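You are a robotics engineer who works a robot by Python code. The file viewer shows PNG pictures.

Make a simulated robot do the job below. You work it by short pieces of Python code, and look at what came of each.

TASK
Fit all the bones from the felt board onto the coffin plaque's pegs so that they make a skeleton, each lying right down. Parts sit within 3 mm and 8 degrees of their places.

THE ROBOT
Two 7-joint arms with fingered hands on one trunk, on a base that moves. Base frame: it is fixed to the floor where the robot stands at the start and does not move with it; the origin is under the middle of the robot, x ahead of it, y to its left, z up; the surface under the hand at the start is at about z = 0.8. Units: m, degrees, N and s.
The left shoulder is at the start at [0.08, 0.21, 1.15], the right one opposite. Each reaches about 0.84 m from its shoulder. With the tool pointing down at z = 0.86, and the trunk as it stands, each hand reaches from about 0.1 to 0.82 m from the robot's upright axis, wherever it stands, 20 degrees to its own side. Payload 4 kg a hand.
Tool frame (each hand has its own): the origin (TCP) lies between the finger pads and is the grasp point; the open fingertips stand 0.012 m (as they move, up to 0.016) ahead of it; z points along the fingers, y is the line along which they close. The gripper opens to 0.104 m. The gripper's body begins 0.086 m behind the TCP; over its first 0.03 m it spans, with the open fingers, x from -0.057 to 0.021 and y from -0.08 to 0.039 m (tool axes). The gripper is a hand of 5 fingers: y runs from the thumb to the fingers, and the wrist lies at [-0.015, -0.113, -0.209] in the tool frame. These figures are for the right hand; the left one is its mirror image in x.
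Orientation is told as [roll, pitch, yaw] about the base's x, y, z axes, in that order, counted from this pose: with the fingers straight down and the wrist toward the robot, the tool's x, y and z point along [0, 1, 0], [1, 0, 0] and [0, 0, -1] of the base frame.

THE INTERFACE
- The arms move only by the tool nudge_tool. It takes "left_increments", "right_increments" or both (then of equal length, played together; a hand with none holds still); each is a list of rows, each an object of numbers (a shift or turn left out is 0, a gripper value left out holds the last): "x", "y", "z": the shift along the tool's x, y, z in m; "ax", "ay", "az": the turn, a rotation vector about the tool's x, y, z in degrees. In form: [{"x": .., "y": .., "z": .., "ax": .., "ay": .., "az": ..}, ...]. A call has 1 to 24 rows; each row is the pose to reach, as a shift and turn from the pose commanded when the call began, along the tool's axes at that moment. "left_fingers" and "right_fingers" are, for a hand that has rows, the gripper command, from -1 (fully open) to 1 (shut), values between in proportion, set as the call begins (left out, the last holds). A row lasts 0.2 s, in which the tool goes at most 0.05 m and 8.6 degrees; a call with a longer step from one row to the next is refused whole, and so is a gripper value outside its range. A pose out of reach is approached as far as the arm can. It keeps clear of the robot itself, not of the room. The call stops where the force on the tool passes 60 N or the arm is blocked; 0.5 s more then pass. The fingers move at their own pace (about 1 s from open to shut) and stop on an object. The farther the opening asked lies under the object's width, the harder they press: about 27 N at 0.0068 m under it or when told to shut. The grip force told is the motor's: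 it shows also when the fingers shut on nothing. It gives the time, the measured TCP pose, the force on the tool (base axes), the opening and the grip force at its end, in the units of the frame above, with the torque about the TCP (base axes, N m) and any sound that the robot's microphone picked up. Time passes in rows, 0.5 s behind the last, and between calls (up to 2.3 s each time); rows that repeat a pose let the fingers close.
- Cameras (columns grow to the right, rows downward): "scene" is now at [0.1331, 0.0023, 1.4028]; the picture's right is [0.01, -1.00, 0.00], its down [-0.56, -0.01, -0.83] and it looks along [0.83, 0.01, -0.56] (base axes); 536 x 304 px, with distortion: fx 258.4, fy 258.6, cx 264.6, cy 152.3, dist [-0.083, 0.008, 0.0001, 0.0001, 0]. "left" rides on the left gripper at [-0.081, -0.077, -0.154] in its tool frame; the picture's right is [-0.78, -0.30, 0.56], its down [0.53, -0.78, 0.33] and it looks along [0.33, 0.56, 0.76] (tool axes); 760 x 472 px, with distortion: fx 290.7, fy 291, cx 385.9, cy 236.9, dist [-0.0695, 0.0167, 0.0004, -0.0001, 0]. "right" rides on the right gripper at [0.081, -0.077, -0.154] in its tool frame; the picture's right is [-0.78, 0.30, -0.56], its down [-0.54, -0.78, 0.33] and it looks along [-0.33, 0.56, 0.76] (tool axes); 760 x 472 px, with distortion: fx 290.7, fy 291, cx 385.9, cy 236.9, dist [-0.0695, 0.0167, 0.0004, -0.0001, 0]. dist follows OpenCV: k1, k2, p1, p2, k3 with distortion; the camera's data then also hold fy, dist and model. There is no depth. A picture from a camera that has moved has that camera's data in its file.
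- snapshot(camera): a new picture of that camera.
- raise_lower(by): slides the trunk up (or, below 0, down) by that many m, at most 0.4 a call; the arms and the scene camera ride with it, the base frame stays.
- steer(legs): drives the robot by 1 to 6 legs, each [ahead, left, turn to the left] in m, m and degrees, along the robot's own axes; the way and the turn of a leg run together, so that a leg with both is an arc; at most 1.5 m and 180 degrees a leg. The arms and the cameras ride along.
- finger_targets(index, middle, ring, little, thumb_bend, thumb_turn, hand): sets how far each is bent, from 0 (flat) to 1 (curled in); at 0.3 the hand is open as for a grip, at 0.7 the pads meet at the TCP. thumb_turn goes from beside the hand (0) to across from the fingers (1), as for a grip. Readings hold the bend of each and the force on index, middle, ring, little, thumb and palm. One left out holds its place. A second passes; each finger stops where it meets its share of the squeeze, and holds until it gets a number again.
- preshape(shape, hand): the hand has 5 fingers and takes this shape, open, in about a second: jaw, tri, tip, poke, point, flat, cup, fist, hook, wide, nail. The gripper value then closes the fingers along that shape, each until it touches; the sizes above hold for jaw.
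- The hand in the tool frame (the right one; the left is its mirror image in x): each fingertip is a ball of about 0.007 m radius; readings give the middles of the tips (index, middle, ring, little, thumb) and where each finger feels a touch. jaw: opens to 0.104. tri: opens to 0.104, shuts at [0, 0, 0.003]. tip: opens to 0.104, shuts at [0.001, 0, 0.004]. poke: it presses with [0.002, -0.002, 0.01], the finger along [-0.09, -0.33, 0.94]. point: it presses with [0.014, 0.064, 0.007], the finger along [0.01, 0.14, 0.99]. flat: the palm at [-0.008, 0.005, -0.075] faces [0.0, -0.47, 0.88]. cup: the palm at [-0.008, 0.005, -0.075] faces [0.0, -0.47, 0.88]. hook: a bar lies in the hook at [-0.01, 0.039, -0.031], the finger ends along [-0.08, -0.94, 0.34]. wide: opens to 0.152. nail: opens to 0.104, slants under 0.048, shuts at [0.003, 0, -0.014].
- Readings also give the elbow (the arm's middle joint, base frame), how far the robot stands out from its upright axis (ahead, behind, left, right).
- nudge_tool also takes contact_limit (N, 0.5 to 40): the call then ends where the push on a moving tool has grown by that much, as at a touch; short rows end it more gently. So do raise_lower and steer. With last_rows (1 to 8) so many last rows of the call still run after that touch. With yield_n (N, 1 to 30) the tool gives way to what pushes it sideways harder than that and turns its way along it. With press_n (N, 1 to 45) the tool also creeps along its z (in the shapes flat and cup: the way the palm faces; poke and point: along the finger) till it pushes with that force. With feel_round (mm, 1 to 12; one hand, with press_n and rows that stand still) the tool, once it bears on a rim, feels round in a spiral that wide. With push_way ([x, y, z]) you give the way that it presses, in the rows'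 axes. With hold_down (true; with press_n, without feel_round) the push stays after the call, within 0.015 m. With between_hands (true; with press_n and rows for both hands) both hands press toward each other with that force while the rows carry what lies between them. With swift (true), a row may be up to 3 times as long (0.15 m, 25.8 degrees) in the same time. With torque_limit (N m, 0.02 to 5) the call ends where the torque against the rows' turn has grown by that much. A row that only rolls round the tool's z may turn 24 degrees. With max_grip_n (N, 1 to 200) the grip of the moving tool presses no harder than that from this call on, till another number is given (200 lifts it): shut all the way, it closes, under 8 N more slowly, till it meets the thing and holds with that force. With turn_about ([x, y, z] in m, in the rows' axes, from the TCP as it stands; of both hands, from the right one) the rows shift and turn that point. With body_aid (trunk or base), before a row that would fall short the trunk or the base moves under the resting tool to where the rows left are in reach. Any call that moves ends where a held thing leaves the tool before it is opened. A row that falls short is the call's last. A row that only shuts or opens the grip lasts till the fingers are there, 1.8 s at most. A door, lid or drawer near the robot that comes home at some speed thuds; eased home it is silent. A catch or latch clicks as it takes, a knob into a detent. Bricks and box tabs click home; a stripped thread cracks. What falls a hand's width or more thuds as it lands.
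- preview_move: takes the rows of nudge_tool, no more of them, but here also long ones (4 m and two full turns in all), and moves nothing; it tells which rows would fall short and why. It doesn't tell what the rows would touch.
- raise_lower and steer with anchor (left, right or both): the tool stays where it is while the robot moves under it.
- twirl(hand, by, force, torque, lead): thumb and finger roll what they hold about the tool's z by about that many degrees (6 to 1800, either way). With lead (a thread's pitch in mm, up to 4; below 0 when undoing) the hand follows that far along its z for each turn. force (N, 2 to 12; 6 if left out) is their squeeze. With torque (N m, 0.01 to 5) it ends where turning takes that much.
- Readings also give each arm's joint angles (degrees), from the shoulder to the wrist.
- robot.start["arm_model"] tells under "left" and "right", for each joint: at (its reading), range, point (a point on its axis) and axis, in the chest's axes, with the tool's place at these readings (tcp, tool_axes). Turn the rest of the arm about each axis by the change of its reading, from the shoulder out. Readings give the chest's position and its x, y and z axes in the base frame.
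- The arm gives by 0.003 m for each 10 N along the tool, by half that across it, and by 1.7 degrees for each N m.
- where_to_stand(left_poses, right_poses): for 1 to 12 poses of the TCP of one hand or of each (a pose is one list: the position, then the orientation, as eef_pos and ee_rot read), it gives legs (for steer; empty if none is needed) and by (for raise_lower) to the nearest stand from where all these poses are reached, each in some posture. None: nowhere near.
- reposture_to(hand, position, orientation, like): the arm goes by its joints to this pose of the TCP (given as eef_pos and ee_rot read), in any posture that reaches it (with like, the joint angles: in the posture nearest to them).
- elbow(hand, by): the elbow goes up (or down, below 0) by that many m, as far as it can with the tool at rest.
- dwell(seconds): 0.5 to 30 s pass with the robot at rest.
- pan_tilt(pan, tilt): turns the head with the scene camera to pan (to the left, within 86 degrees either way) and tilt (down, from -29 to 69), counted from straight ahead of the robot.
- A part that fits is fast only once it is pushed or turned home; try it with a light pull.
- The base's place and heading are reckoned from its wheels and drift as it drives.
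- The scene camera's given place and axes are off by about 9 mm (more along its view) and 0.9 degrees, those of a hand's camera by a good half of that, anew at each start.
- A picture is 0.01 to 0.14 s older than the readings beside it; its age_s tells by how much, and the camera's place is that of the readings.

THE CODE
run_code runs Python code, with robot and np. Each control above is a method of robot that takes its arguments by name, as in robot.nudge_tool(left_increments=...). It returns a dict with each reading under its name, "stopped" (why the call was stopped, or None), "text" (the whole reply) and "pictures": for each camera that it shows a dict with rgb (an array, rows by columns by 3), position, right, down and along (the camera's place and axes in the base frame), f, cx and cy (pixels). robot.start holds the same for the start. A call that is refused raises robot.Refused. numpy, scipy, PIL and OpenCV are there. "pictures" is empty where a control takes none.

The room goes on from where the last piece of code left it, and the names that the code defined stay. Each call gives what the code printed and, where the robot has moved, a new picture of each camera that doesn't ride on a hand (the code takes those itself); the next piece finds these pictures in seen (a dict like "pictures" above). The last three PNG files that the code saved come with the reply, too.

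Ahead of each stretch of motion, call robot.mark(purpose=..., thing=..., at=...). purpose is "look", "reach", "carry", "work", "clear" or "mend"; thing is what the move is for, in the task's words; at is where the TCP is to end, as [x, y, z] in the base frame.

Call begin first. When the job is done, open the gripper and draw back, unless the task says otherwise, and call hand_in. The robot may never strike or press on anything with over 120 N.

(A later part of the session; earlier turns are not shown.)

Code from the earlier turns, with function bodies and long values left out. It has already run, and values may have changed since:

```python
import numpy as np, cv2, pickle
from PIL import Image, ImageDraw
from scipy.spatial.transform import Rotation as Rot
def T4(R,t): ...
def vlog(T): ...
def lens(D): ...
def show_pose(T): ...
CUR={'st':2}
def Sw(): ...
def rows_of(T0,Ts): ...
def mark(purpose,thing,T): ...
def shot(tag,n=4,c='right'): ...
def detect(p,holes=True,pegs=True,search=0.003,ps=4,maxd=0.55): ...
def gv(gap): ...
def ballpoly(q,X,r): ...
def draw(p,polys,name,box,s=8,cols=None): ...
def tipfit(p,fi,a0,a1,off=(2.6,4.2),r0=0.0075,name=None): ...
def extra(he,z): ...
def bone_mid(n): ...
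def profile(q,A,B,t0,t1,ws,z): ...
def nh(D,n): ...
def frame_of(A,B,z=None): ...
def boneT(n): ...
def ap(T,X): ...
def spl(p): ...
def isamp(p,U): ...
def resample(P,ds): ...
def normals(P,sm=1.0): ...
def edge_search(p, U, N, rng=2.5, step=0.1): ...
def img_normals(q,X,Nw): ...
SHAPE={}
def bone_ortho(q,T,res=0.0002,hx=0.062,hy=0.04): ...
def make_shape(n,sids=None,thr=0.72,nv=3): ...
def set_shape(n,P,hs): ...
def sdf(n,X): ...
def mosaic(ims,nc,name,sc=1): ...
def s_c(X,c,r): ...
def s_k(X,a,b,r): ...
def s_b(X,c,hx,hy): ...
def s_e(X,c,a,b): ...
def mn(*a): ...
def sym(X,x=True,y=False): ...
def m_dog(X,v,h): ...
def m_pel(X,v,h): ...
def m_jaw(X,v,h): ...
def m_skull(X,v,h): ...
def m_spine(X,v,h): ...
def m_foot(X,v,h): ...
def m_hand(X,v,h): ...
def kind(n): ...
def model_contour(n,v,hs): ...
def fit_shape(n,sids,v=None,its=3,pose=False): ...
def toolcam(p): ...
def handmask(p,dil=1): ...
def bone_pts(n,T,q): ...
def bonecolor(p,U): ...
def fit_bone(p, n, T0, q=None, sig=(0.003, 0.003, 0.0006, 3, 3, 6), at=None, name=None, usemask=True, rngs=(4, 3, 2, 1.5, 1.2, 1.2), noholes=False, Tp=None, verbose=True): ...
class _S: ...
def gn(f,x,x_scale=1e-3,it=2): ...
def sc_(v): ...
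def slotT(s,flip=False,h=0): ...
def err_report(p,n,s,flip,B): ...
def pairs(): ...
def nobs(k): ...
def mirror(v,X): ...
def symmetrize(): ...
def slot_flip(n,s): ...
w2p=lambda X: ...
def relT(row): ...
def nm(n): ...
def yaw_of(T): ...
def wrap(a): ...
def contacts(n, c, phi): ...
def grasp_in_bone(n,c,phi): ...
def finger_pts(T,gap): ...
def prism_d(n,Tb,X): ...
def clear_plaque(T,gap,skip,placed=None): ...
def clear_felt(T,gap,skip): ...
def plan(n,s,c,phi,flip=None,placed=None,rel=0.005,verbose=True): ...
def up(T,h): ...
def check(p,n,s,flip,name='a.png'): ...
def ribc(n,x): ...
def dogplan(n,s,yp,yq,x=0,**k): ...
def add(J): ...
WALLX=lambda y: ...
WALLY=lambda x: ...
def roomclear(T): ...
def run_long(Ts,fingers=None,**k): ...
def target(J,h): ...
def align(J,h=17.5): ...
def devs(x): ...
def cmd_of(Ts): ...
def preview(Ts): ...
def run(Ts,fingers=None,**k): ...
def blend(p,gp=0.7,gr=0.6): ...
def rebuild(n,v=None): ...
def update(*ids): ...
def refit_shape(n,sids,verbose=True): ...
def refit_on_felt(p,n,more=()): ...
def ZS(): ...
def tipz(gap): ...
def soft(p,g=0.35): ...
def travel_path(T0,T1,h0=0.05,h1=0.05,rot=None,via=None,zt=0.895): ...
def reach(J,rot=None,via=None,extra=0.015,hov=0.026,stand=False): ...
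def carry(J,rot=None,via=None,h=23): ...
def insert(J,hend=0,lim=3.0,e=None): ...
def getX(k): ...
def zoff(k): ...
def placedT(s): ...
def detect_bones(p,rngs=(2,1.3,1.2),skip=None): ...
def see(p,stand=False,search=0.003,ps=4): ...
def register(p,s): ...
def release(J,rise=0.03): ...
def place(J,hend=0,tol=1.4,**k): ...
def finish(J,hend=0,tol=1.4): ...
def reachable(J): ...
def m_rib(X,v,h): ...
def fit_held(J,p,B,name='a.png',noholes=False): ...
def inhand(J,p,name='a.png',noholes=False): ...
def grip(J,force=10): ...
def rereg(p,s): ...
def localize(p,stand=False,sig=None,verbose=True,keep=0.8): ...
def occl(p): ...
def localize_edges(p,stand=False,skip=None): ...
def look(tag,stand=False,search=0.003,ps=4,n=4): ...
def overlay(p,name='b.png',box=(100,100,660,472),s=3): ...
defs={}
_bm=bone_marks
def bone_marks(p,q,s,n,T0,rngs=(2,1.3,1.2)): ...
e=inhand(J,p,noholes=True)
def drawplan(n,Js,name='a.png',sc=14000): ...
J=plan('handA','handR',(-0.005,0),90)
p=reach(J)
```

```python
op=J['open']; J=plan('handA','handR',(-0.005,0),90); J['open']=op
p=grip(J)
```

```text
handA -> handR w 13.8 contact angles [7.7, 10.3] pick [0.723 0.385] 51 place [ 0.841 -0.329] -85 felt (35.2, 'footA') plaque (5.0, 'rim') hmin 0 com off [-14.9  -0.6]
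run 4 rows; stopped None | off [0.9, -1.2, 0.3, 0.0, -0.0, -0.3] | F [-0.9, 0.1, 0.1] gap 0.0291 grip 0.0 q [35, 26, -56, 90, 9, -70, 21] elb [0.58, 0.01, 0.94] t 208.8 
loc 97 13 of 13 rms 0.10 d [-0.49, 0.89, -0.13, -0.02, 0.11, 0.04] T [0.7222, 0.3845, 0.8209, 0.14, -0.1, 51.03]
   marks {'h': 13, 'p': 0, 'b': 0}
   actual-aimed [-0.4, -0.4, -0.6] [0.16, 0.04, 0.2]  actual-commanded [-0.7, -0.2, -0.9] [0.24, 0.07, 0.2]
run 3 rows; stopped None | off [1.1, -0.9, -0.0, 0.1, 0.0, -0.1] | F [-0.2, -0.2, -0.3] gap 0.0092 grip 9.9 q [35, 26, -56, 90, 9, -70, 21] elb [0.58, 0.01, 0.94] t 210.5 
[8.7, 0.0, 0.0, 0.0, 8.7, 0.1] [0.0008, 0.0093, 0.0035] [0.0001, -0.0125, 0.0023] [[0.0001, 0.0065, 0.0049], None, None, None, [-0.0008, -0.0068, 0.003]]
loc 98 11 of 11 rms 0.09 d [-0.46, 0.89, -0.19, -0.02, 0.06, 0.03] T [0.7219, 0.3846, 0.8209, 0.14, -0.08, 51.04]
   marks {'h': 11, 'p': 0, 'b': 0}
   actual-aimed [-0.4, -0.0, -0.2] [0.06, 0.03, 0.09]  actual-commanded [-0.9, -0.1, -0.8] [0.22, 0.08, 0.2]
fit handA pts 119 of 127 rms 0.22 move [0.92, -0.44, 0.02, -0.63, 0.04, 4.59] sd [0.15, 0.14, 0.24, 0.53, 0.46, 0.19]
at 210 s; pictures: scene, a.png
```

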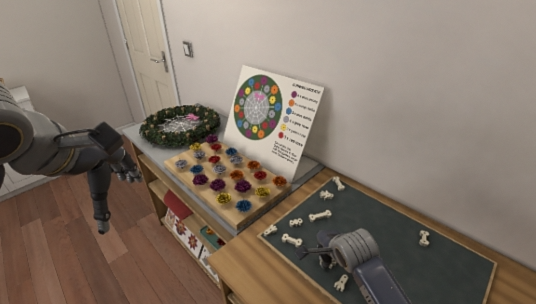

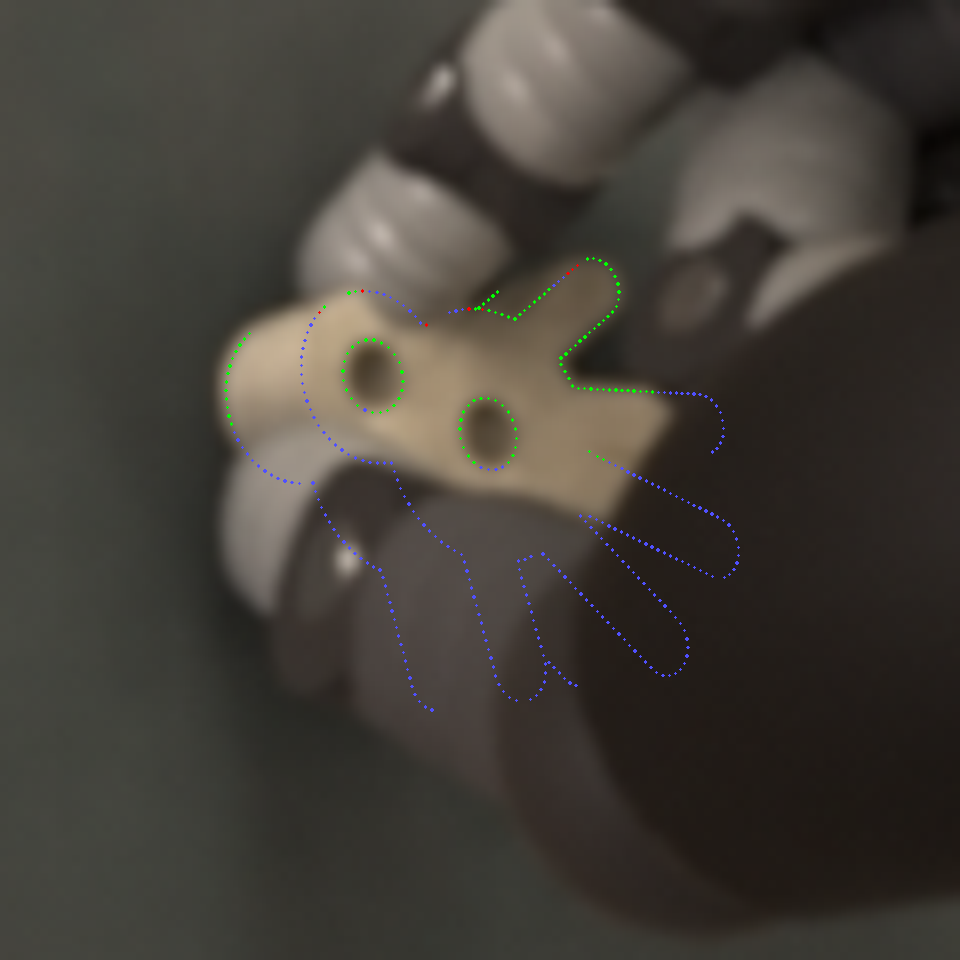

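```python
e=carry(J)
assert np.abs(e[:,:2]).max()<8 and e[:,2].min()>17.5
Image.open('a.png').save('b.png')
e=align(J); print(FITINFO[1].sum())
```

```text
run 22 rows; stopped None | off [-0.1, 0.0, -0.8, 0.1, 0.1, -0.0] | F [0.6, -1.0, -0.2] gap 0.0092 grip 10.4 q [87, 34, -15, 75, -25, -90, 60] elb [0.57, -0.1, 0.95] t 216.1 
   (bone_marks failed for collar LinAlgError )
   (bone_marks failed for collar LinAlgError )
loc 99 13 of 13 rms 0.31 d [0.47, 0.51, 0.11, -0.02, 0.01, -0.1] T [0.8427, -0.3292, 0.853, 0.25, -0.62, -89.64]
   marks {'h': 0, 'p': 2, 'b': 11}
   edges 650 of 652 rms 0.19 pegs 2 change [0.04, -0.01, 0.01] sd [0.05, 0.05, 0.11]
   actual-aimed [0.7, 0.0, 0.5] [0.11, -0.14, 0.1]  actual-commanded [0.7, 0.0, 0.5] [0.11, -0.14, 0.1]
fit handA pts 114 of 126 rms 0.20 move [0.62, 0.12, 0.04, -2.4, 1.32, 2.66] sd [0.14, 0.15, 0.24, 0.55, 0.48, 0.21]
hole bottoms - pegs (dx,dy,height) [[1.16, -0.32, 23.56], [1.29, 0.08, 23.25]] tilt [-1.4 -1.9]
run 2 rows; stopped None | off [-0.1, 0.7, -0.2, -0.2, -0.2, -0.1] | F [-0.2, 0.2, -0.7] gap 0.0092 grip 9.8 q [87, 33, -16, 75, -27, -88, 60] elb [0.57, -0.1, 0.95] t 216.8 
   (bone_marks failed for rib1 LinAlgError )
   (bone_marks failed for rib1 LinAlgError )
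loc 100 11 of 11 rms 0.28 d [0.37, -0.08, -0.09, -0.04, 0.03, -0.05] T [0.842, -0.329, 0.8469, -1.25, -2.76, -87.74]
   marks {'h': 0, 'p': 2, 'b': 9}
   edges 648 of 653 rms 0.20 pegs 2 change [0.05, -0.0, -0.02] sd [0.04, 0.04, 0.1]
   actual-aimed [0.3, -0.5, -0.0] [-0.2, 0.08, 0.02]  actual-commanded [0.5, -0.5, 0.1] [-0.15, 0.01, 0.08]
fit handA pts 118 of 128 rms 0.19 move [0.64, 0.14, 0.03, -2.37, 1.43, 2.67] sd [0.14, 0.14, 0.24, 0.57, 0.5, 0.21]
hole bottoms - pegs (dx,dy,height) [[0.2, -0.56, 17.45], [0.35, -0.56, 17.45]] tilt [-0.   0.2]
118
at 217 s; pictures: scene, b.png, a.png
```

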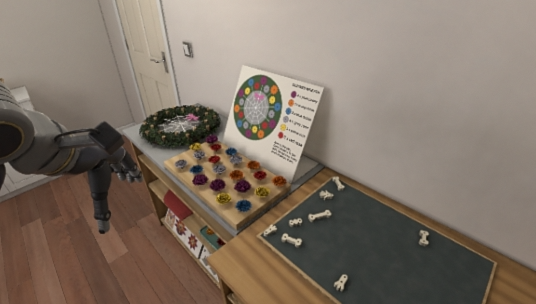

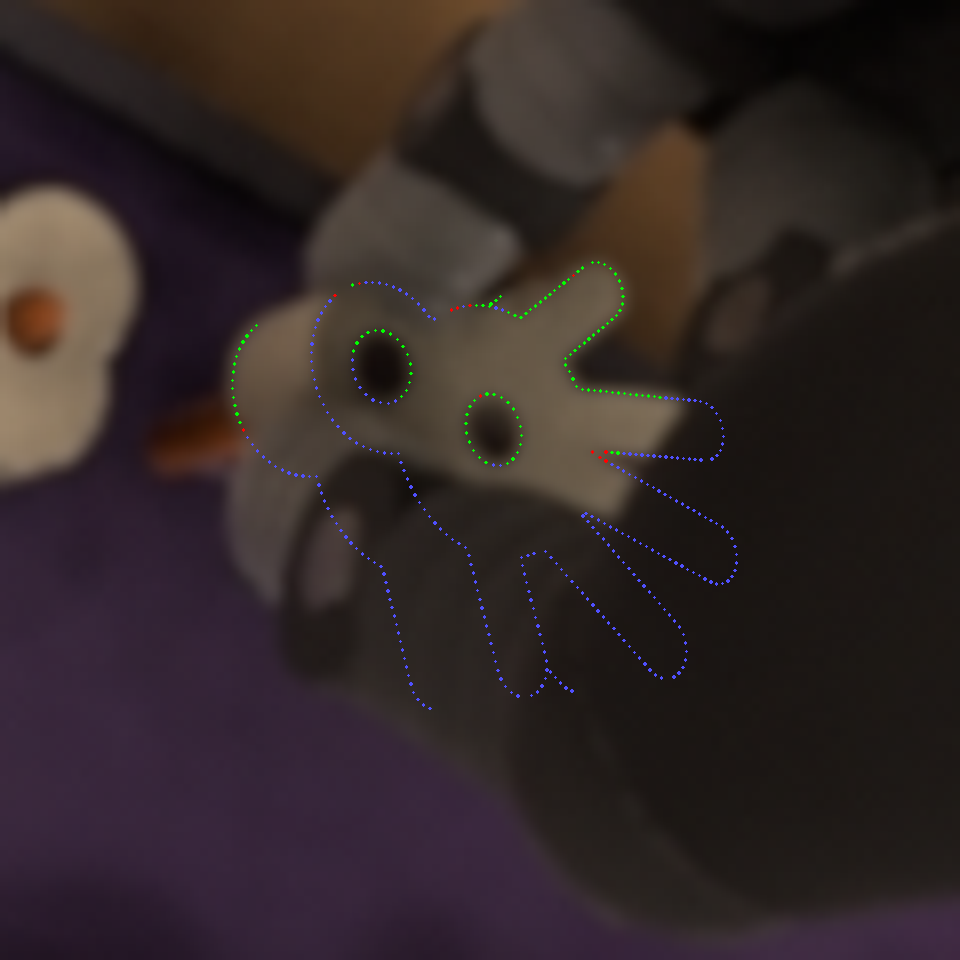

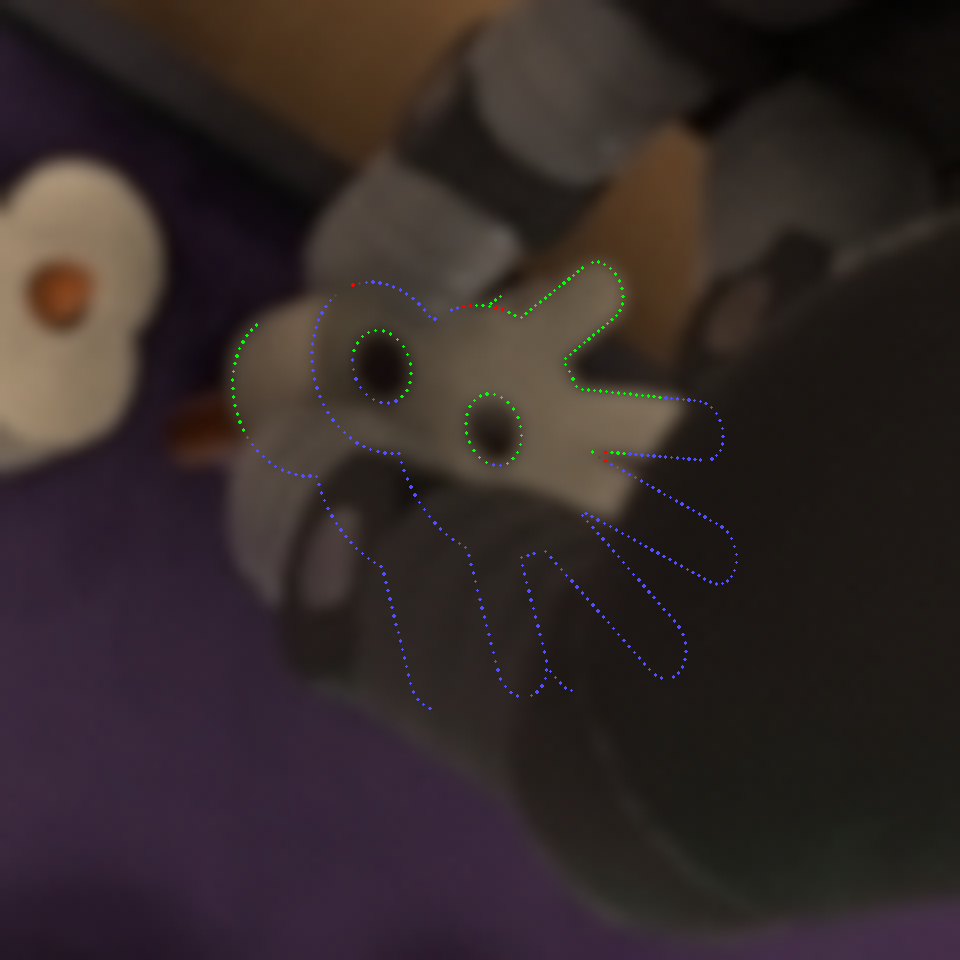

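```python
e=insert(J,0,e=e); Image.open('a.png').save('b.png')
assert e[:,2].max()<3.5 and np.abs(e[:,:2]).max()<1.3,'not down'
p=release(J)
```

```text
end height 0.2
run 11 rows; stopped None | off [-2.8, -0.4, -1.1, -0.2, 0.0, -0.1] | F [0.5, -0.9, 0.6] gap 0.008 grip 10.5 q [87, 32, -16, 73, -27, -86, 61] elb [0.56, -0.1, 0.94] t 219.2 
[8.9, 0.0, 0.0, 0.0, 10.0, 0.1]
   (bone_marks failed for rib1 LinAlgError )
   (bone_marks failed for rib1 LinAlgError )
loc 101 8 of 8 rms 0.21 d [0.89, 0.95, 0.25, -0.11, 0.06, -0.05] T [0.8416, -0.329, 0.8303, -1.08, -2.86, -87.74]
   marks {'h': 0, 'p': 2, 'b': 6}
   edges 616 of 622 rms 0.20 pegs 2 change [-0.0, -0.05, -0.13] sd [0.03, 0.03, 0.09]
   actual-aimed [-0.2, -0.4, 0.7] [-0.26, -0.17, 0.05]  actual-commanded [0.1, -0.7, 0.8] [-0.3, -0.19, 0.1]
fit handA pts 65 of 71 rms 0.19 move [0.33, -0.14, -0.02, -2.01, 1.25, 1.45] sd [0.29, 0.24, 0.25, 0.82, 0.98, 0.48]
hole bottoms - pegs (dx,dy,height) [[0.07, -0.3, 0.87], [0.2, -0.04, 0.87]] tilt [-0.   0.6]
pinch middle off by 0.4
run 5 rows; stopped None | off [-1.3, -0.6, 0.6, -0.1, -0.1, -0.1] | F [-0.3, -0.3, 0.0] gap 0.0165 grip 0.0 q [87, 34, -15, 76, -27, -90, 58] elb [0.57, -0.1, 0.95] t 221.5 
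   (bone_marks failed for collar LinAlgError )
   (bone_marks failed for collar LinAlgError )
loc 102 14 of 14 rms 0.30 d [0.29, 0.63, -0.12, -0.01, 0.14, 0.01] T [0.8415, -0.3289, 0.8597, -0.96, -2.72, -87.81]
   marks {'h': 0, 'p': 3, 'b': 11}
   edges 699 of 705 rms 0.19 pegs 2 change [0.14, 0.03, -0.33] sd [0.05, 0.05, 0.11]
   actual-aimed [0.0, -0.1, -0.2] [-0.06, -0.08, 0.01]  actual-commanded [0.1, -0.4, 0.2] [-0.19, -0.16, 0.07]
fit handA pts 174 of 176 rms 0.17 move [-0.87, -0.07, 1.21, -0.33, 0.33, 0.16] sd [0.26, 0.24, 0.55, 0.49, 0.4, 0.18]
hole bottoms - pegs (dx,dy,height) [[0.84, 0.22, 1.25], [0.99, 0.2, 1.18]] tilt [-0.3 -0.4]
at 222 s; pictures: scene, b.png, a.png
```

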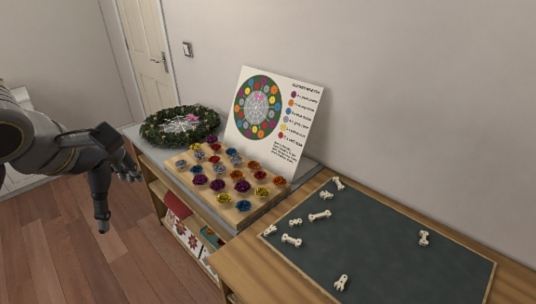

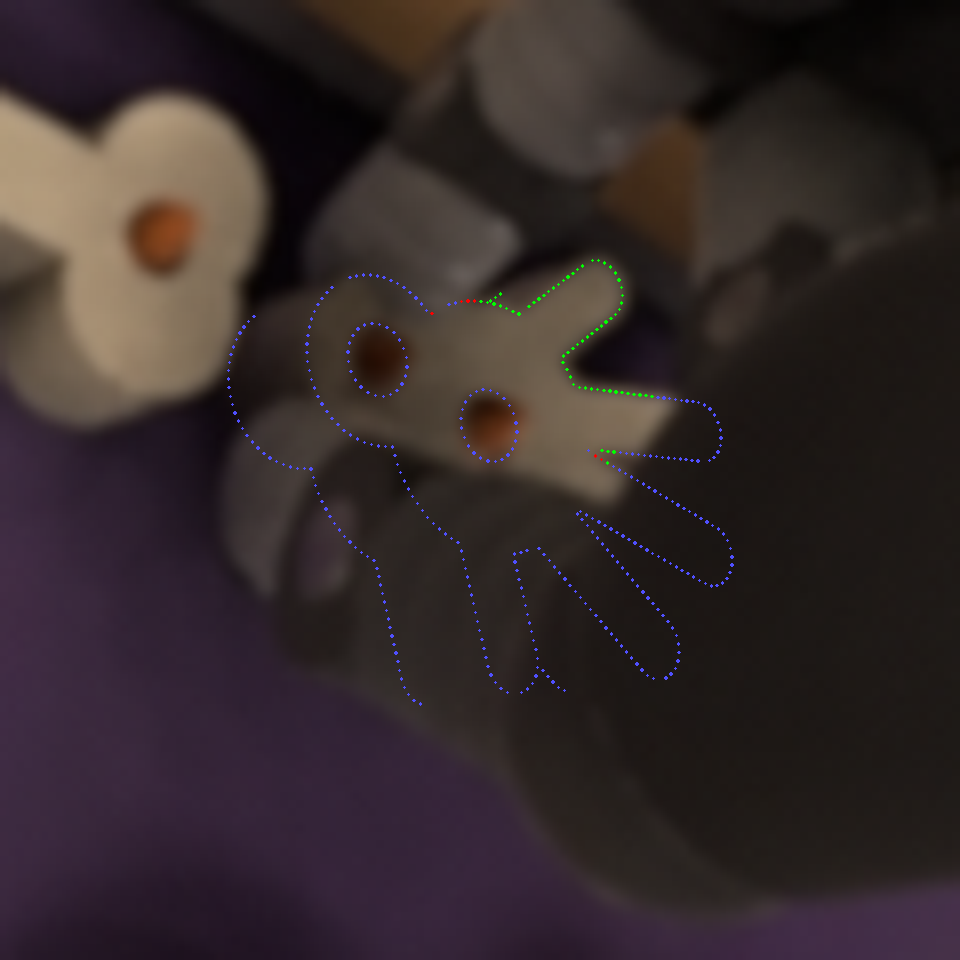

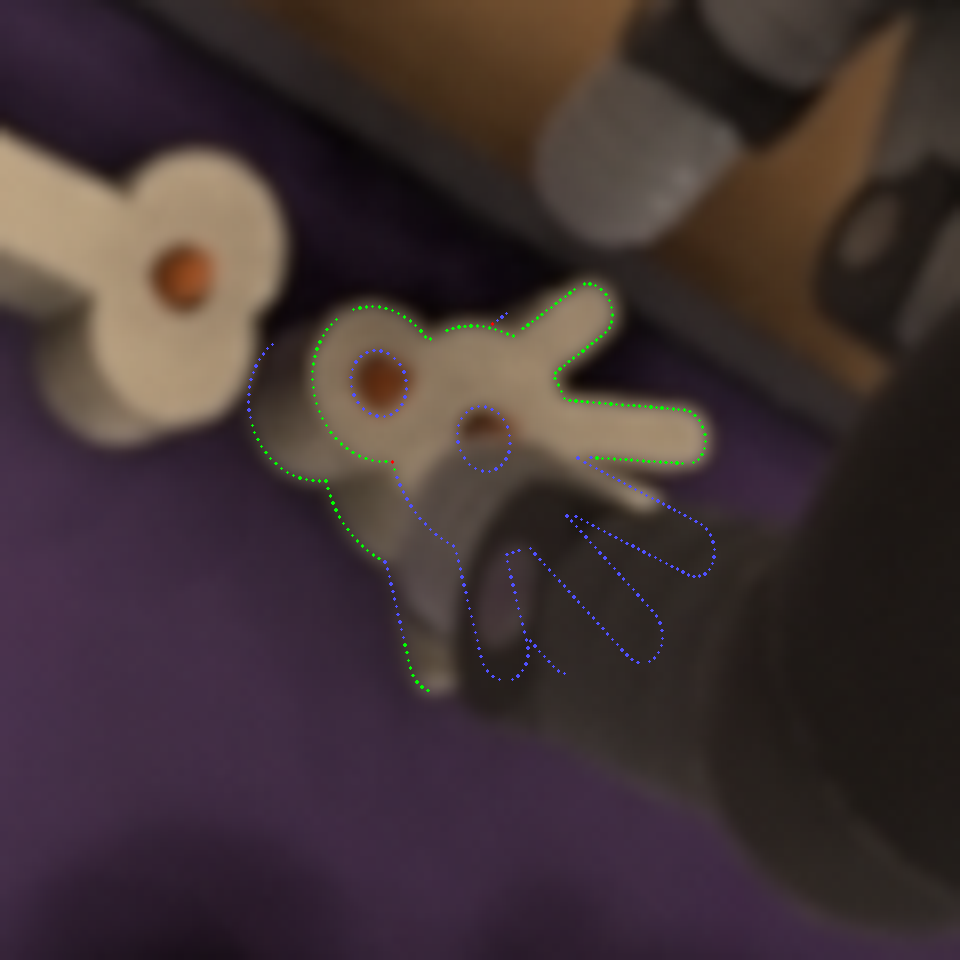

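```python
for x in (-0.008,-0.004,0,0.002,0.004,0.006,0.008):
    print(x,end=' '); J=plan('footA','footL',(x,0),-90)
for x in (0,0.004,0.007):
    print(x,end=' '); J=plan('footB','footR',(x,0),90)
    print(x,end=' '); J=plan('footA','footR',(x,0),-90)
    print(x,end=' '); J=plan('footB','footL',(x,0),90)
print(SHAPE['footA']['holes'],SHAPE['footA']['com'])
drawplan('footA',[plan('footA','footL',(x,0),-90,verbose=False) for x in (0.004,)],sc=12000)
```

```text
-0.008 footA -> footL w 14.8 contact angles [-0.0, 0.0] pick [0.727 0.314] 98 place [ 0.643 -0.249] 29 felt (99, '') plaque (-5.3, "peg('shinL', 1)") hmin 99 com off [16.2 -0.6]
-0.004 footA -> footL w 14.8 contact angles [-0.0, 0.0] pick [0.723 0.314] 98 place [ 0.641 -0.246] 29 felt (99, '') plaque (-1.7, "peg('shinL', 1)") hmin 9 com off [12.2 -0.6]
0 footA -> footL w 14.8 contact angles [-0.0, 0.0] pick [0.719 0.313] 98 place [ 0.639 -0.242] 29 felt (99, '') plaque (0.5, 'rim') hmin 1 com off [ 8.2 -0.6]
0.002 footA -> footL w 14.8 contact angles [-0.0, 0.0] pick [0.717 0.313] 98 place [ 0.638 -0.241] 29 felt (99, '') plaque (-0.0, 'rim') hmin 2 com off [ 6.2 -0.6]
0.004 footA -> footL w 14.8 contact angles [-0.0, 0.0] pick [0.715 0.312] 98 place [ 0.637 -0.239] 29 felt (99, '') plaque (-0.5, 'rim') hmin 2 com off [ 4.2 -0.6]
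0.006 footA -> footL w 14.8 contact angles [-0.0, 0.0] pick [0.713 0.312] 98 place [ 0.636 -0.237] 29 felt (99, '') plaque (-1.0, 'rim') hmin 3 com off [ 2.2 -0.6]
0.008 footA -> footL w 14.8 contact angles [-0.5, -5.2] pick [0.711 0.312] 98 place [ 0.635 -0.235] 29 felt (99, '') plaque (-1.4, 'rim') hmin 3 com off [ 0.2 -0.6]
0 footB -> footR w 14.8 contact angles [0.0, -0.0] pick [0.681 0.565] 89 place [ 0.651 -0.312] -8 felt (15.1, 'shinB') plaque (-6.3, 'shinR') hmin 10 com off [-6.6 -0.6]
0 footA -> footR w 14.8 contact angles [-0.0, 0.0] pick [0.719 0.313] 98 place [ 0.65  -0.311] 172 felt (99, '') plaque (-7.7, 'shinR') hmin 11 com off [ 8.2 -0.6]
0 footB -> footL w 14.8 contact angles [0.0, -0.0] pick [0.681 0.565] 89 place [ 0.637 -0.242] -151 felt (15.1, 'shinB') plaque (1.1, "peg('shinL', 1)") hmin 0 com off [-6.6 -0.6]
0.004 footB -> footR w 14.8 contact angles [0.0, -0.0] pick [0.685 0.565] 89 place [ 0.651 -0.316] -8 felt (12.8, 'shinB') plaque (-2.8, 'shinR') hmin 9 com off [-2.6 -0.6]
0.004 footA -> footR w 14.8 contact angles [-0.0, 0.0] pick [0.715 0.312] 98 place [ 0.65  -0.315] 172 felt (99, '') plaque (-4.1, 'shinR') hmin 10 com off [ 4.2 -0.6]
0.004 footB -> footL w 14.8 contact angles [0.0, -0.0] pick [0.685 0.565] 89 place [ 0.635 -0.238] -151 felt (12.8, 'shinB') plaque (1.2, 'rim') hmin 0 com off [-2.6 -0.6]
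0.007 footB -> footR w 14.8 contact angles [0.0, -0.0] pick [0.688 0.565] 89 place [ 0.651 -0.319] -8 felt (11.5, 'shinB') plaque (-1.3, 'rim') hmin 3 com off [ 0.4 -0.6]
0.007 footA -> footR w 14.8 contact angles [-0.0, 0.0] pick [0.712 0.312] 98 place [ 0.65  -0.318] 172 felt (99, '') plaque (-1.2, 'shinR') hmin 7 com off [ 1.2 -0.6]
0.007 footB -> footL w 14.8 contact angles [0.0, -0.0] pick [0.688 0.565] 89 place [ 0.634 -0.236] -151 felt (11.5, 'shinB') plaque (0.5, 'rim') hmin 1 com off [ 0.4 -0.6]
[[-8.51957111e-03  5.55111512e-17]
 [ 8.51957111e-03  5.55111512e-17]] [7.48873617e-03 8.20034945e-06]
at 222 s; pictures: a.png
```

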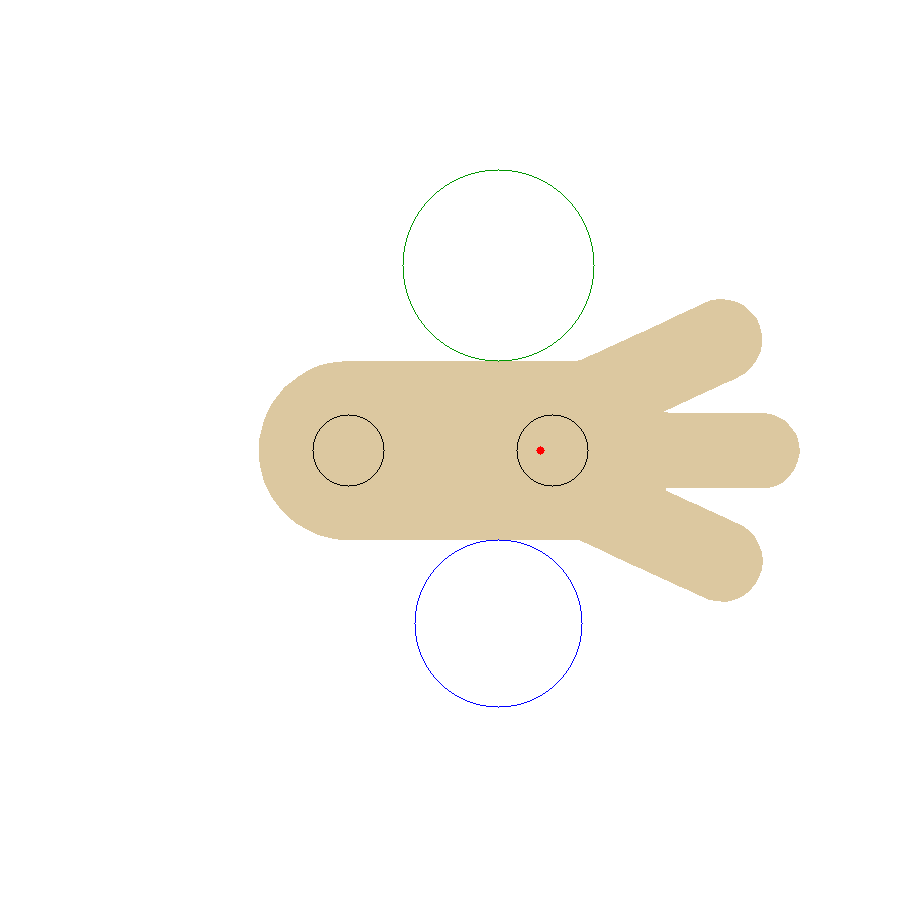

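```python
J=plan('footA','footL',(0.003,0),-90)
rot=(yaw_of(J['Tp'])-yaw_of(CUR['T']))%360; print(rot)
Ts=travel_path(CUR['T'],up(J['Tp'],0.026),0.03,0.03,rot); print(len(Ts))
def thin(L,n): return [L[int(round(i))] for i in np.linspace(0,len(L)-1,n)][1:]
Bp=travel_path(J['Tp'],up(J['Tq'],0.023))
t=preview(thin(Ts,13)+[J['Tp']]+thin(Bp,10)+[J['Tq']]); print(t)
assert t.startswith('every row')
p=reach(J,rot=rot); print(FITINFO[1].sum(),len(FITINFO[0]))
```

```text
footA -> footL w 14.8 contact angles [-0.0, 0.0] pick [0.716 0.313] 98 place [ 0.637 -0.24 ] 29 felt (99, '') plaque (-0.3, 'rim') hmin 2 com off [ 5.2 -0.6]
185.77936460863003
26
right hand would fall short: row 11, 12, 13, 14, 17, 18, 19, 20, 21, 22, 23 (row 11: joint 6, 7 at its end (1 is at the shoulder); short by 0.016 m and 110.0 degrees; another posture of the arm reaches the last pose; with body_aid the robot looks for a place from which the rows are in reach)
Traceback (most recent call last):
  File "code98", line 7, in <module>
    assert t.startswith('every row')
           ~~~~~~~~~~~~^^^^^^^^^^^^^
AssertionError
at 222 s; pictures: scene
```

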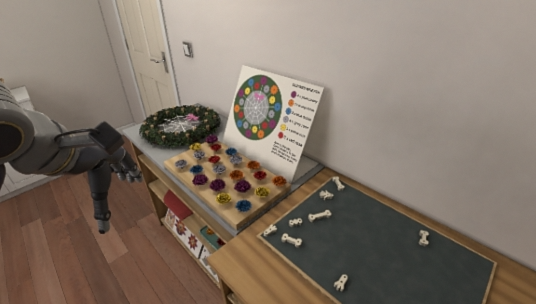

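```python
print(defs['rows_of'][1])
_rows_of=rows_of
def rows_of(C,Cs):
    R=_rows_of(C,Cs); prev=np.zeros(3)
    for r in R:
        v=np.array([r.get('ax',0),r.get('ay',0),r.get('az',0)]); n=np.linalg.norm(v)
        if n>90:
            v2=v/n*(n-360)
            if np.linalg.norm(v2-prev)<np.linalg.norm(v-prev): v=v2; r['ax'],r['ay'],r['az']=map(float,v)
        prev=v
    return R
t=preview(thin(Ts,13)+[J['Tp']]+thin(Bp,10)+[J['Tq']]); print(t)
print(preview(Ts[:13]))
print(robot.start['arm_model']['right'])
```

```text
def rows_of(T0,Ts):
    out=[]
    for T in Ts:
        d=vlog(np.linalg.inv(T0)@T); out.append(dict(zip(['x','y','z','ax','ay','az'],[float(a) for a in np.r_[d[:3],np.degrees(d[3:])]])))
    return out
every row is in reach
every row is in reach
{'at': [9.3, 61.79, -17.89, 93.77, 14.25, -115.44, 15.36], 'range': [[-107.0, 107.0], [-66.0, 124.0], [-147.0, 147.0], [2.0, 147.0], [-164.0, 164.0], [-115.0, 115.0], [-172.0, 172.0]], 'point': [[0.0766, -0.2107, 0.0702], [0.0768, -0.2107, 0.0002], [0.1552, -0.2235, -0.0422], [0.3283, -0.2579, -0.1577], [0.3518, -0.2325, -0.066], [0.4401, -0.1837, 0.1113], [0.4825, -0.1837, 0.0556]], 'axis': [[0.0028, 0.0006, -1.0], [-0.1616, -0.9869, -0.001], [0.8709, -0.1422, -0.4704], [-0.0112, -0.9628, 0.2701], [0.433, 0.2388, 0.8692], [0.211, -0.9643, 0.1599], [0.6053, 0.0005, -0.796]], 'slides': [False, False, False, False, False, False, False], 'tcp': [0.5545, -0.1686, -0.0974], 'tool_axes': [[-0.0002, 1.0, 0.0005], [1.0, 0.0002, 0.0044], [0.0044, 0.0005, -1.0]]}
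at 222 s; pictures: scene
```

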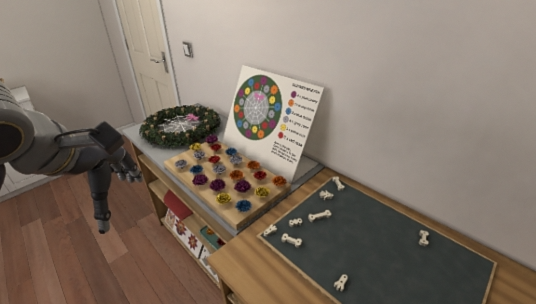

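```python
def flow(T0,T1,ctrl,rot,N=24,r0=0.0):
    # one call of N rows: the way is eased, the turn runs at an even pace
    from math import comb
    Pts=np.array([T0[:3,3],*ctrl,T1[:3,3]]); n=len(Pts)-1; t=np.linspace(0,1,400)
    B=sum(comb(n,i)*((1-t)**(n-i)*t**i)[:,None]*Pts[i] for i in range(n+1))
    s=np.r_[0,np.cumsum(np.linalg.norm(np.diff(B,axis=0),axis=1))]; s/=s[-1]
    rz=np.radians(rot); rv=Rot.from_matrix(Rot.from_rotvec([0,0,-rz]).as_matrix()@T1[:3,:3]@T0[:3,:3].T).as_rotvec()
    k=np.arange(N)+0.5; sp=np.minimum(1,np.minimum((k+0.4)/2.2,(N-k-0.2)/3.2)); u=np.cumsum(sp)/sp.sum()
    sr=np.minimum(1,np.minimum((k+0.1-r0)/1.5,(N-k-0.2)/1.5)).clip(0); a=np.cumsum(sr)/sr.sum()
    Ts=[T4((Rot.from_rotvec([0,0,rz*aa])*Rot.from_rotvec(rv*aa)).as_matrix()@T0[:3,:3],[np.interp(uu,s,B[:,j]) for j in range(3)]) for uu,aa in zip(u,a)]
    d=[vlog(np.linalg.inv(x)@y) for x,y in zip([T0]+Ts[:-1],Ts)]
    return Ts,max(np.linalg.norm(x[:3]) for x in d),np.degrees(max(np.linalg.norm(x[3:]) for x in d))
_travel=travel_path
def travel_path(T0,T1,h0=0.05,h1=0.05,rot=None,via=None,zt=0.895):
    Ts=_travel(T0,T1,h0,h1,rot,via,zt)
    if len(Ts)>24:
        a,b=T0[:3,3],T1[:3,3]; za=max(a[2]+h0,zt); zb=max(b[2]+h1,zt)
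        c=[[a[0],a[1],za]]*(2 if a[2]<0.84 else 1)+([] if via is None else list(via))+[[b[0],b[1],zb]]
        T2,v,w=flow(T0,T1,c,wrap(yaw_of(T1)-yaw_of(T0)) if rot is None else rot,r0=0.5 if a[2]<0.84 else 0); print('   flow',round(v,4),round(w,2))
        if v<0.049 and w<8.52: return T2
    return Ts
Ts=travel_path(CUR['T'],up(J['Tp'],0.026),0.03,0.03,rot); print(len(Ts))
p=reach(J,rot=rot); print(FITINFO[1].sum(),len(FITINFO[0]))
```

```text
flow 0.0309 8.27
24
   flow 0.0309 8.27
run 24 rows; stopped None | off [-0.6, -0.0, -0.3, 0.1, 0.2, -0.1] | F [-0.9, 0.2, -0.6] gap 0.026 grip 0.0 q [51, 28, -51, 93, 49, -83, -43] elb [0.59, -0.03, 0.94] t 227.6 
loc 103 7 of 7 rms 0.10 d [-0.47, 0.41, 0.28, 0.02, -0.04, 0.08] T [0.7161, 0.3128, 0.8479, 0.12, 0.14, 97.95]
   marks {'h': 7, 'p': 0, 'b': 0}
   actual-aimed [0.3, 0.2, -0.0] [-0.15, 0.1, -0.09]  actual-commanded [0.3, 0.2, -0.0] [-0.15, 0.1, -0.09]
shape footA [7.35, 9.89, 22.51, 9.02, 3.37, 25.61, 3.34, 9.53, 3.28] hole r 2.88 shift [-0.07, -0.02] 0.09
fit footA pts 228 of 233 rms 0.15 move [0.06, 0.03, 0.07, -0.14, -0.43, 0.16] sd [0.18, 0.16, 0.4, 0.45, 0.36, 0.17]
228 289
at 228 s; pictures: scene, a.png
```

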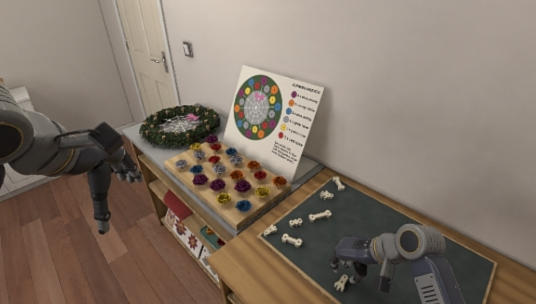

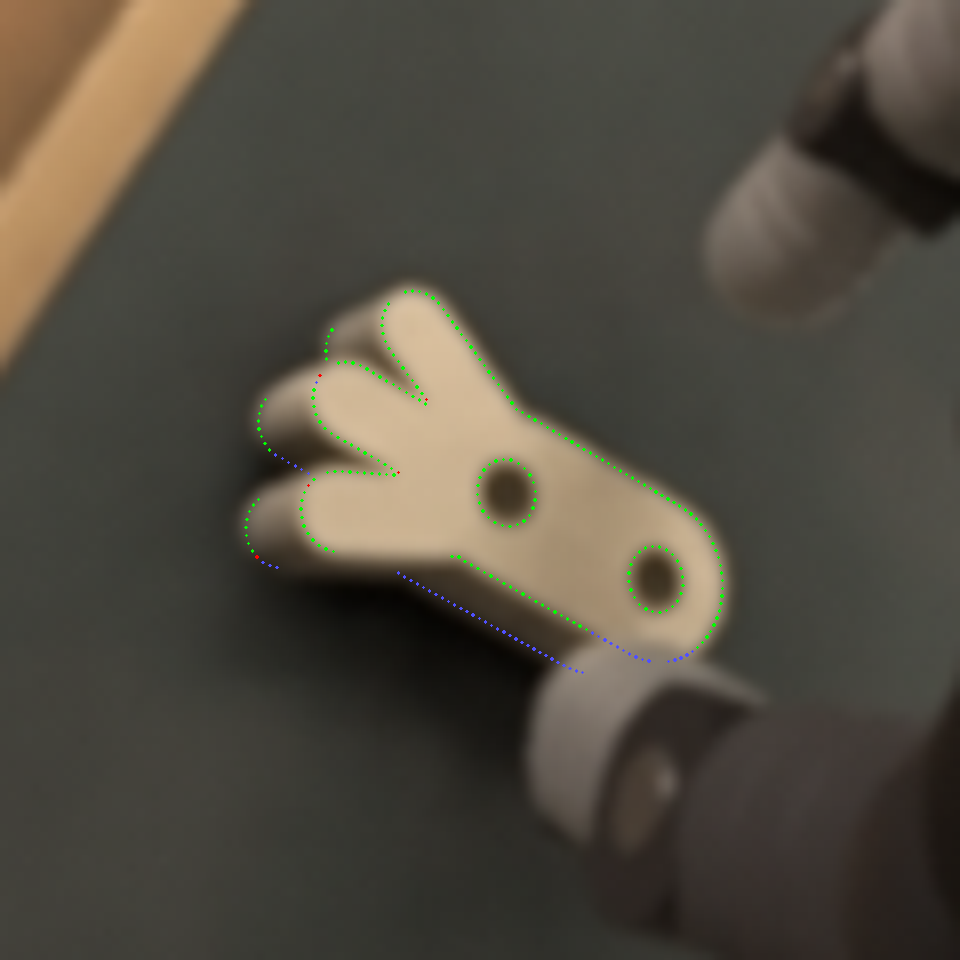

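```python
p=grip(J)
```

```text
run 4 rows; stopped None | off [0.8, -0.3, -1.5, 0.2, 0.2, -0.2] | F [0.2, 0.1, 0.3] gap 0.026 grip 0.1 q [51, 25, -52, 90, 47, -80, -46] elb [0.57, -0.02, 0.93] t 228.8 
loc 104 7 of 7 rms 0.09 d [0.07, -0.06, 0.84, 0.07, -0.03, 0.04] T [0.715, 0.3125, 0.822, 0.08, 0.23, 98.01]
   marks {'h': 7, 'p': 0, 'b': 0}
   actual-aimed [-0.7, 0.0, 0.5] [-0.24, 0.04, 0.14]  actual-commanded [-0.6, 0.1, 0.5] [-0.3, 0.09, 0.1]
run 3 rows; stopped None | off [0.4, -0.3, -1.2, -0.0, 0.1, -0.1] | F [-0.8, 0.5, 0.3] gap 0.0072 grip 10.2 q [51, 25, -52, 90, 47, -80, -46] elb [0.57, -0.02, 0.93] t 230.7 
[10.9, 0.1, 0.0, 0.1, 10.9, 0.1] [0.0011, 0.0096, 0.0042] [-0.0005, -0.0131, 0.0029] [[0.0014, 0.006, 0.0039], None, None, None, [0.0, -0.0079, 0.0032]]
loc 105 6 of 6 rms 0.10 d [0.12, 0.03, 0.95, 0.08, -0.01, 0.08] T [0.7149, 0.3127, 0.822, 0.05, 0.18, 97.96]
   marks {'h': 6, 'p': 0, 'b': 0}
   actual-aimed [-0.4, 0.2, 0.2] [-0.04, -0.01, 0.01]  actual-commanded [-0.7, 0.3, 0.4] [-0.23, 0.06, 0.05]
fit footA pts 176 of 193 rms 0.19 move [-0.13, -0.38, 0.16, 0.0, 0.85, 1.97] sd [0.12, 0.11, 0.22, 0.44, 0.29, 0.17]
at 231 s; pictures: scene, a.png
```

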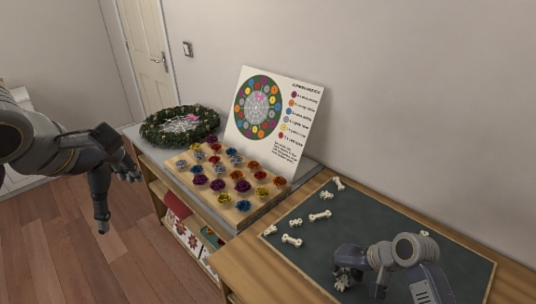

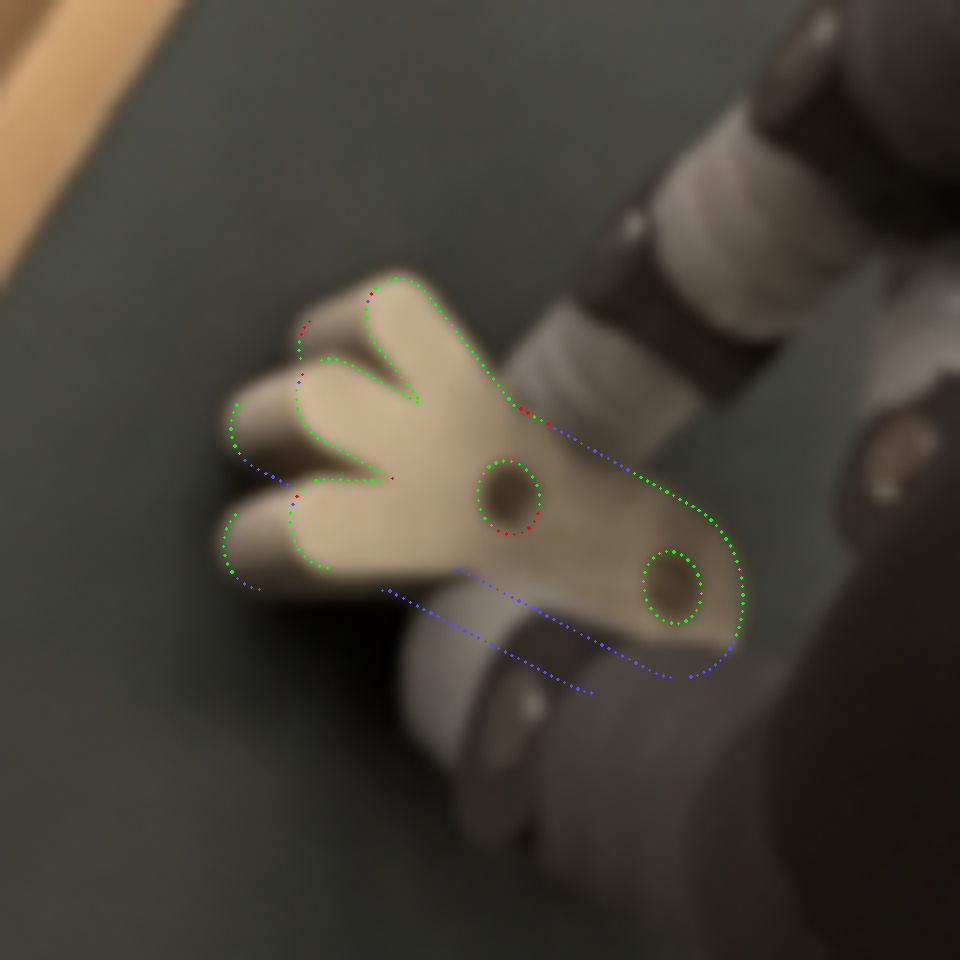

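```python
J['tight']=True
p=place(J,hend=1.5)
```

```text
run 16 rows; stopped None | off [0.7, -2.4, 0.4, -0.3, 0.1, 0.1] | F [-0.5, -0.1, -0.5] gap 0.0058 grip 9.5 q [-3, -34, 104, 100, 70, -93, -65] elb [0.33, -0.12, 0.96] t 235.6 
loc 106 3 of 3 rms 0.32 d [-0.76, -0.17, -0.01, 0.08, -0.02, 0.02] T [0.6358, -0.2399, 0.8531, 0.98, 0.05, 26.66]
   marks {'h': 0, 'p': 3, 'b': 0}
   actual-aimed [-1.2, -0.9, -0.5] [0.13, -0.09, -0.12]  actual-commanded [-1.2, -0.9, -0.5] [0.13, -0.09, -0.12]
fit footA pts 226 of 235 rms 0.18 move [1.11, -0.65, 0.29, 3.42, -1.07, 3.99] sd [0.11, 0.1, 0.2, 0.33, 0.26, 0.16]
hole bottoms - pegs (dx,dy,height) [[-1.77, 0.56, 22.3], [-2.23, 0.23, 22.93]] tilt [ 3.8 -0.2]
run 2 rows; stopped None | off [-0.7, 0.6, 0.5, 0.1, -0.2, 0.1] | F [0.0, 0.2, -1.0] gap 0.0058 grip 10.2 q [2, -31, 103, 101, 70, -92, -68] elb [0.34, -0.1, 0.95] t 236.2 
loc 107 3 of 3 rms 0.40 d [-0.13, -0.15, -0.19, 0.03, -0.02, -0.08] T [0.6367, -0.2407, 0.8476, -1.17, -3.17, 24.83]
   marks {'h': 0, 'p': 3, 'b': 0}
   actual-aimed [-0.3, -0.4, -0.4] [-0.29, -0.01, 0.04]  actual-commanded [-0.7, -0.7, -0.5] [-0.21, -0.06, -0.03]
fit footA pts 218 of 231 rms 0.16 move [1.11, -0.66, 0.27, 3.05, -1.11, 3.99] sd [0.11, 0.1, 0.2, 0.34, 0.25, 0.15]
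hole bottoms - pegs (dx,dy,height) [[-0.28, -0.44, 17.17], [-0.27, -0.5, 17.1]] tilt [-0.3  0.1]
end height 1.5
run 10 rows; stopped stopped in row 5 (right hand): the force on the tool changed by as much as was asked; the commanded pose now lies on the row's line, as far along as the tool got | off [-0.7, 0.6, -12.2, 0.0, 0.2, -0.1] | F [0.4, 0.8, 0.5] gap 0.0059 grip 9.8 q [1, -31, 102, 101, 70, -91, -68] elb [0.34, -0.1, 0.95] t 237.7 
[10.8, 0.0, 0.0, 0.0, 10.1, 0.0]
loc 108 2 of 3 rms 0.08 d [-0.06, 0.12, -0.28, -0.04, -0.01, -0.02] T [0.637, -0.2404, 0.8443, -0.77, -2.93, 24.9]
   marks {'h': 0, 'p': 2, 'b': 0}
   actual-aimed [-0.2, 0.3, 0.1] [0.05, -0.02, 0.0]  actual-commanded [-0.2, 0.3, 0.1] [0.1, 0.01, 0.09]
fit footA pts 171 of 180 rms 0.19 move [0.69, -0.66, 0.3, 1.5, 1.46, -1.14] sd [0.11, 0.11, 0.21, 0.38, 0.31, 0.22]
hole bottoms - pegs (dx,dy,height) [[-0.4, -1.06, 14.3], [0.99, -0.45, 13.64]] tilt [-2.4  1.4]
Traceback (most recent call last):
  File "code102", line 2, in <module>
    p=place(J,hend=1.5)
AssertionError: not down
at 238 s; pictures: scene, a.png, b.png
```

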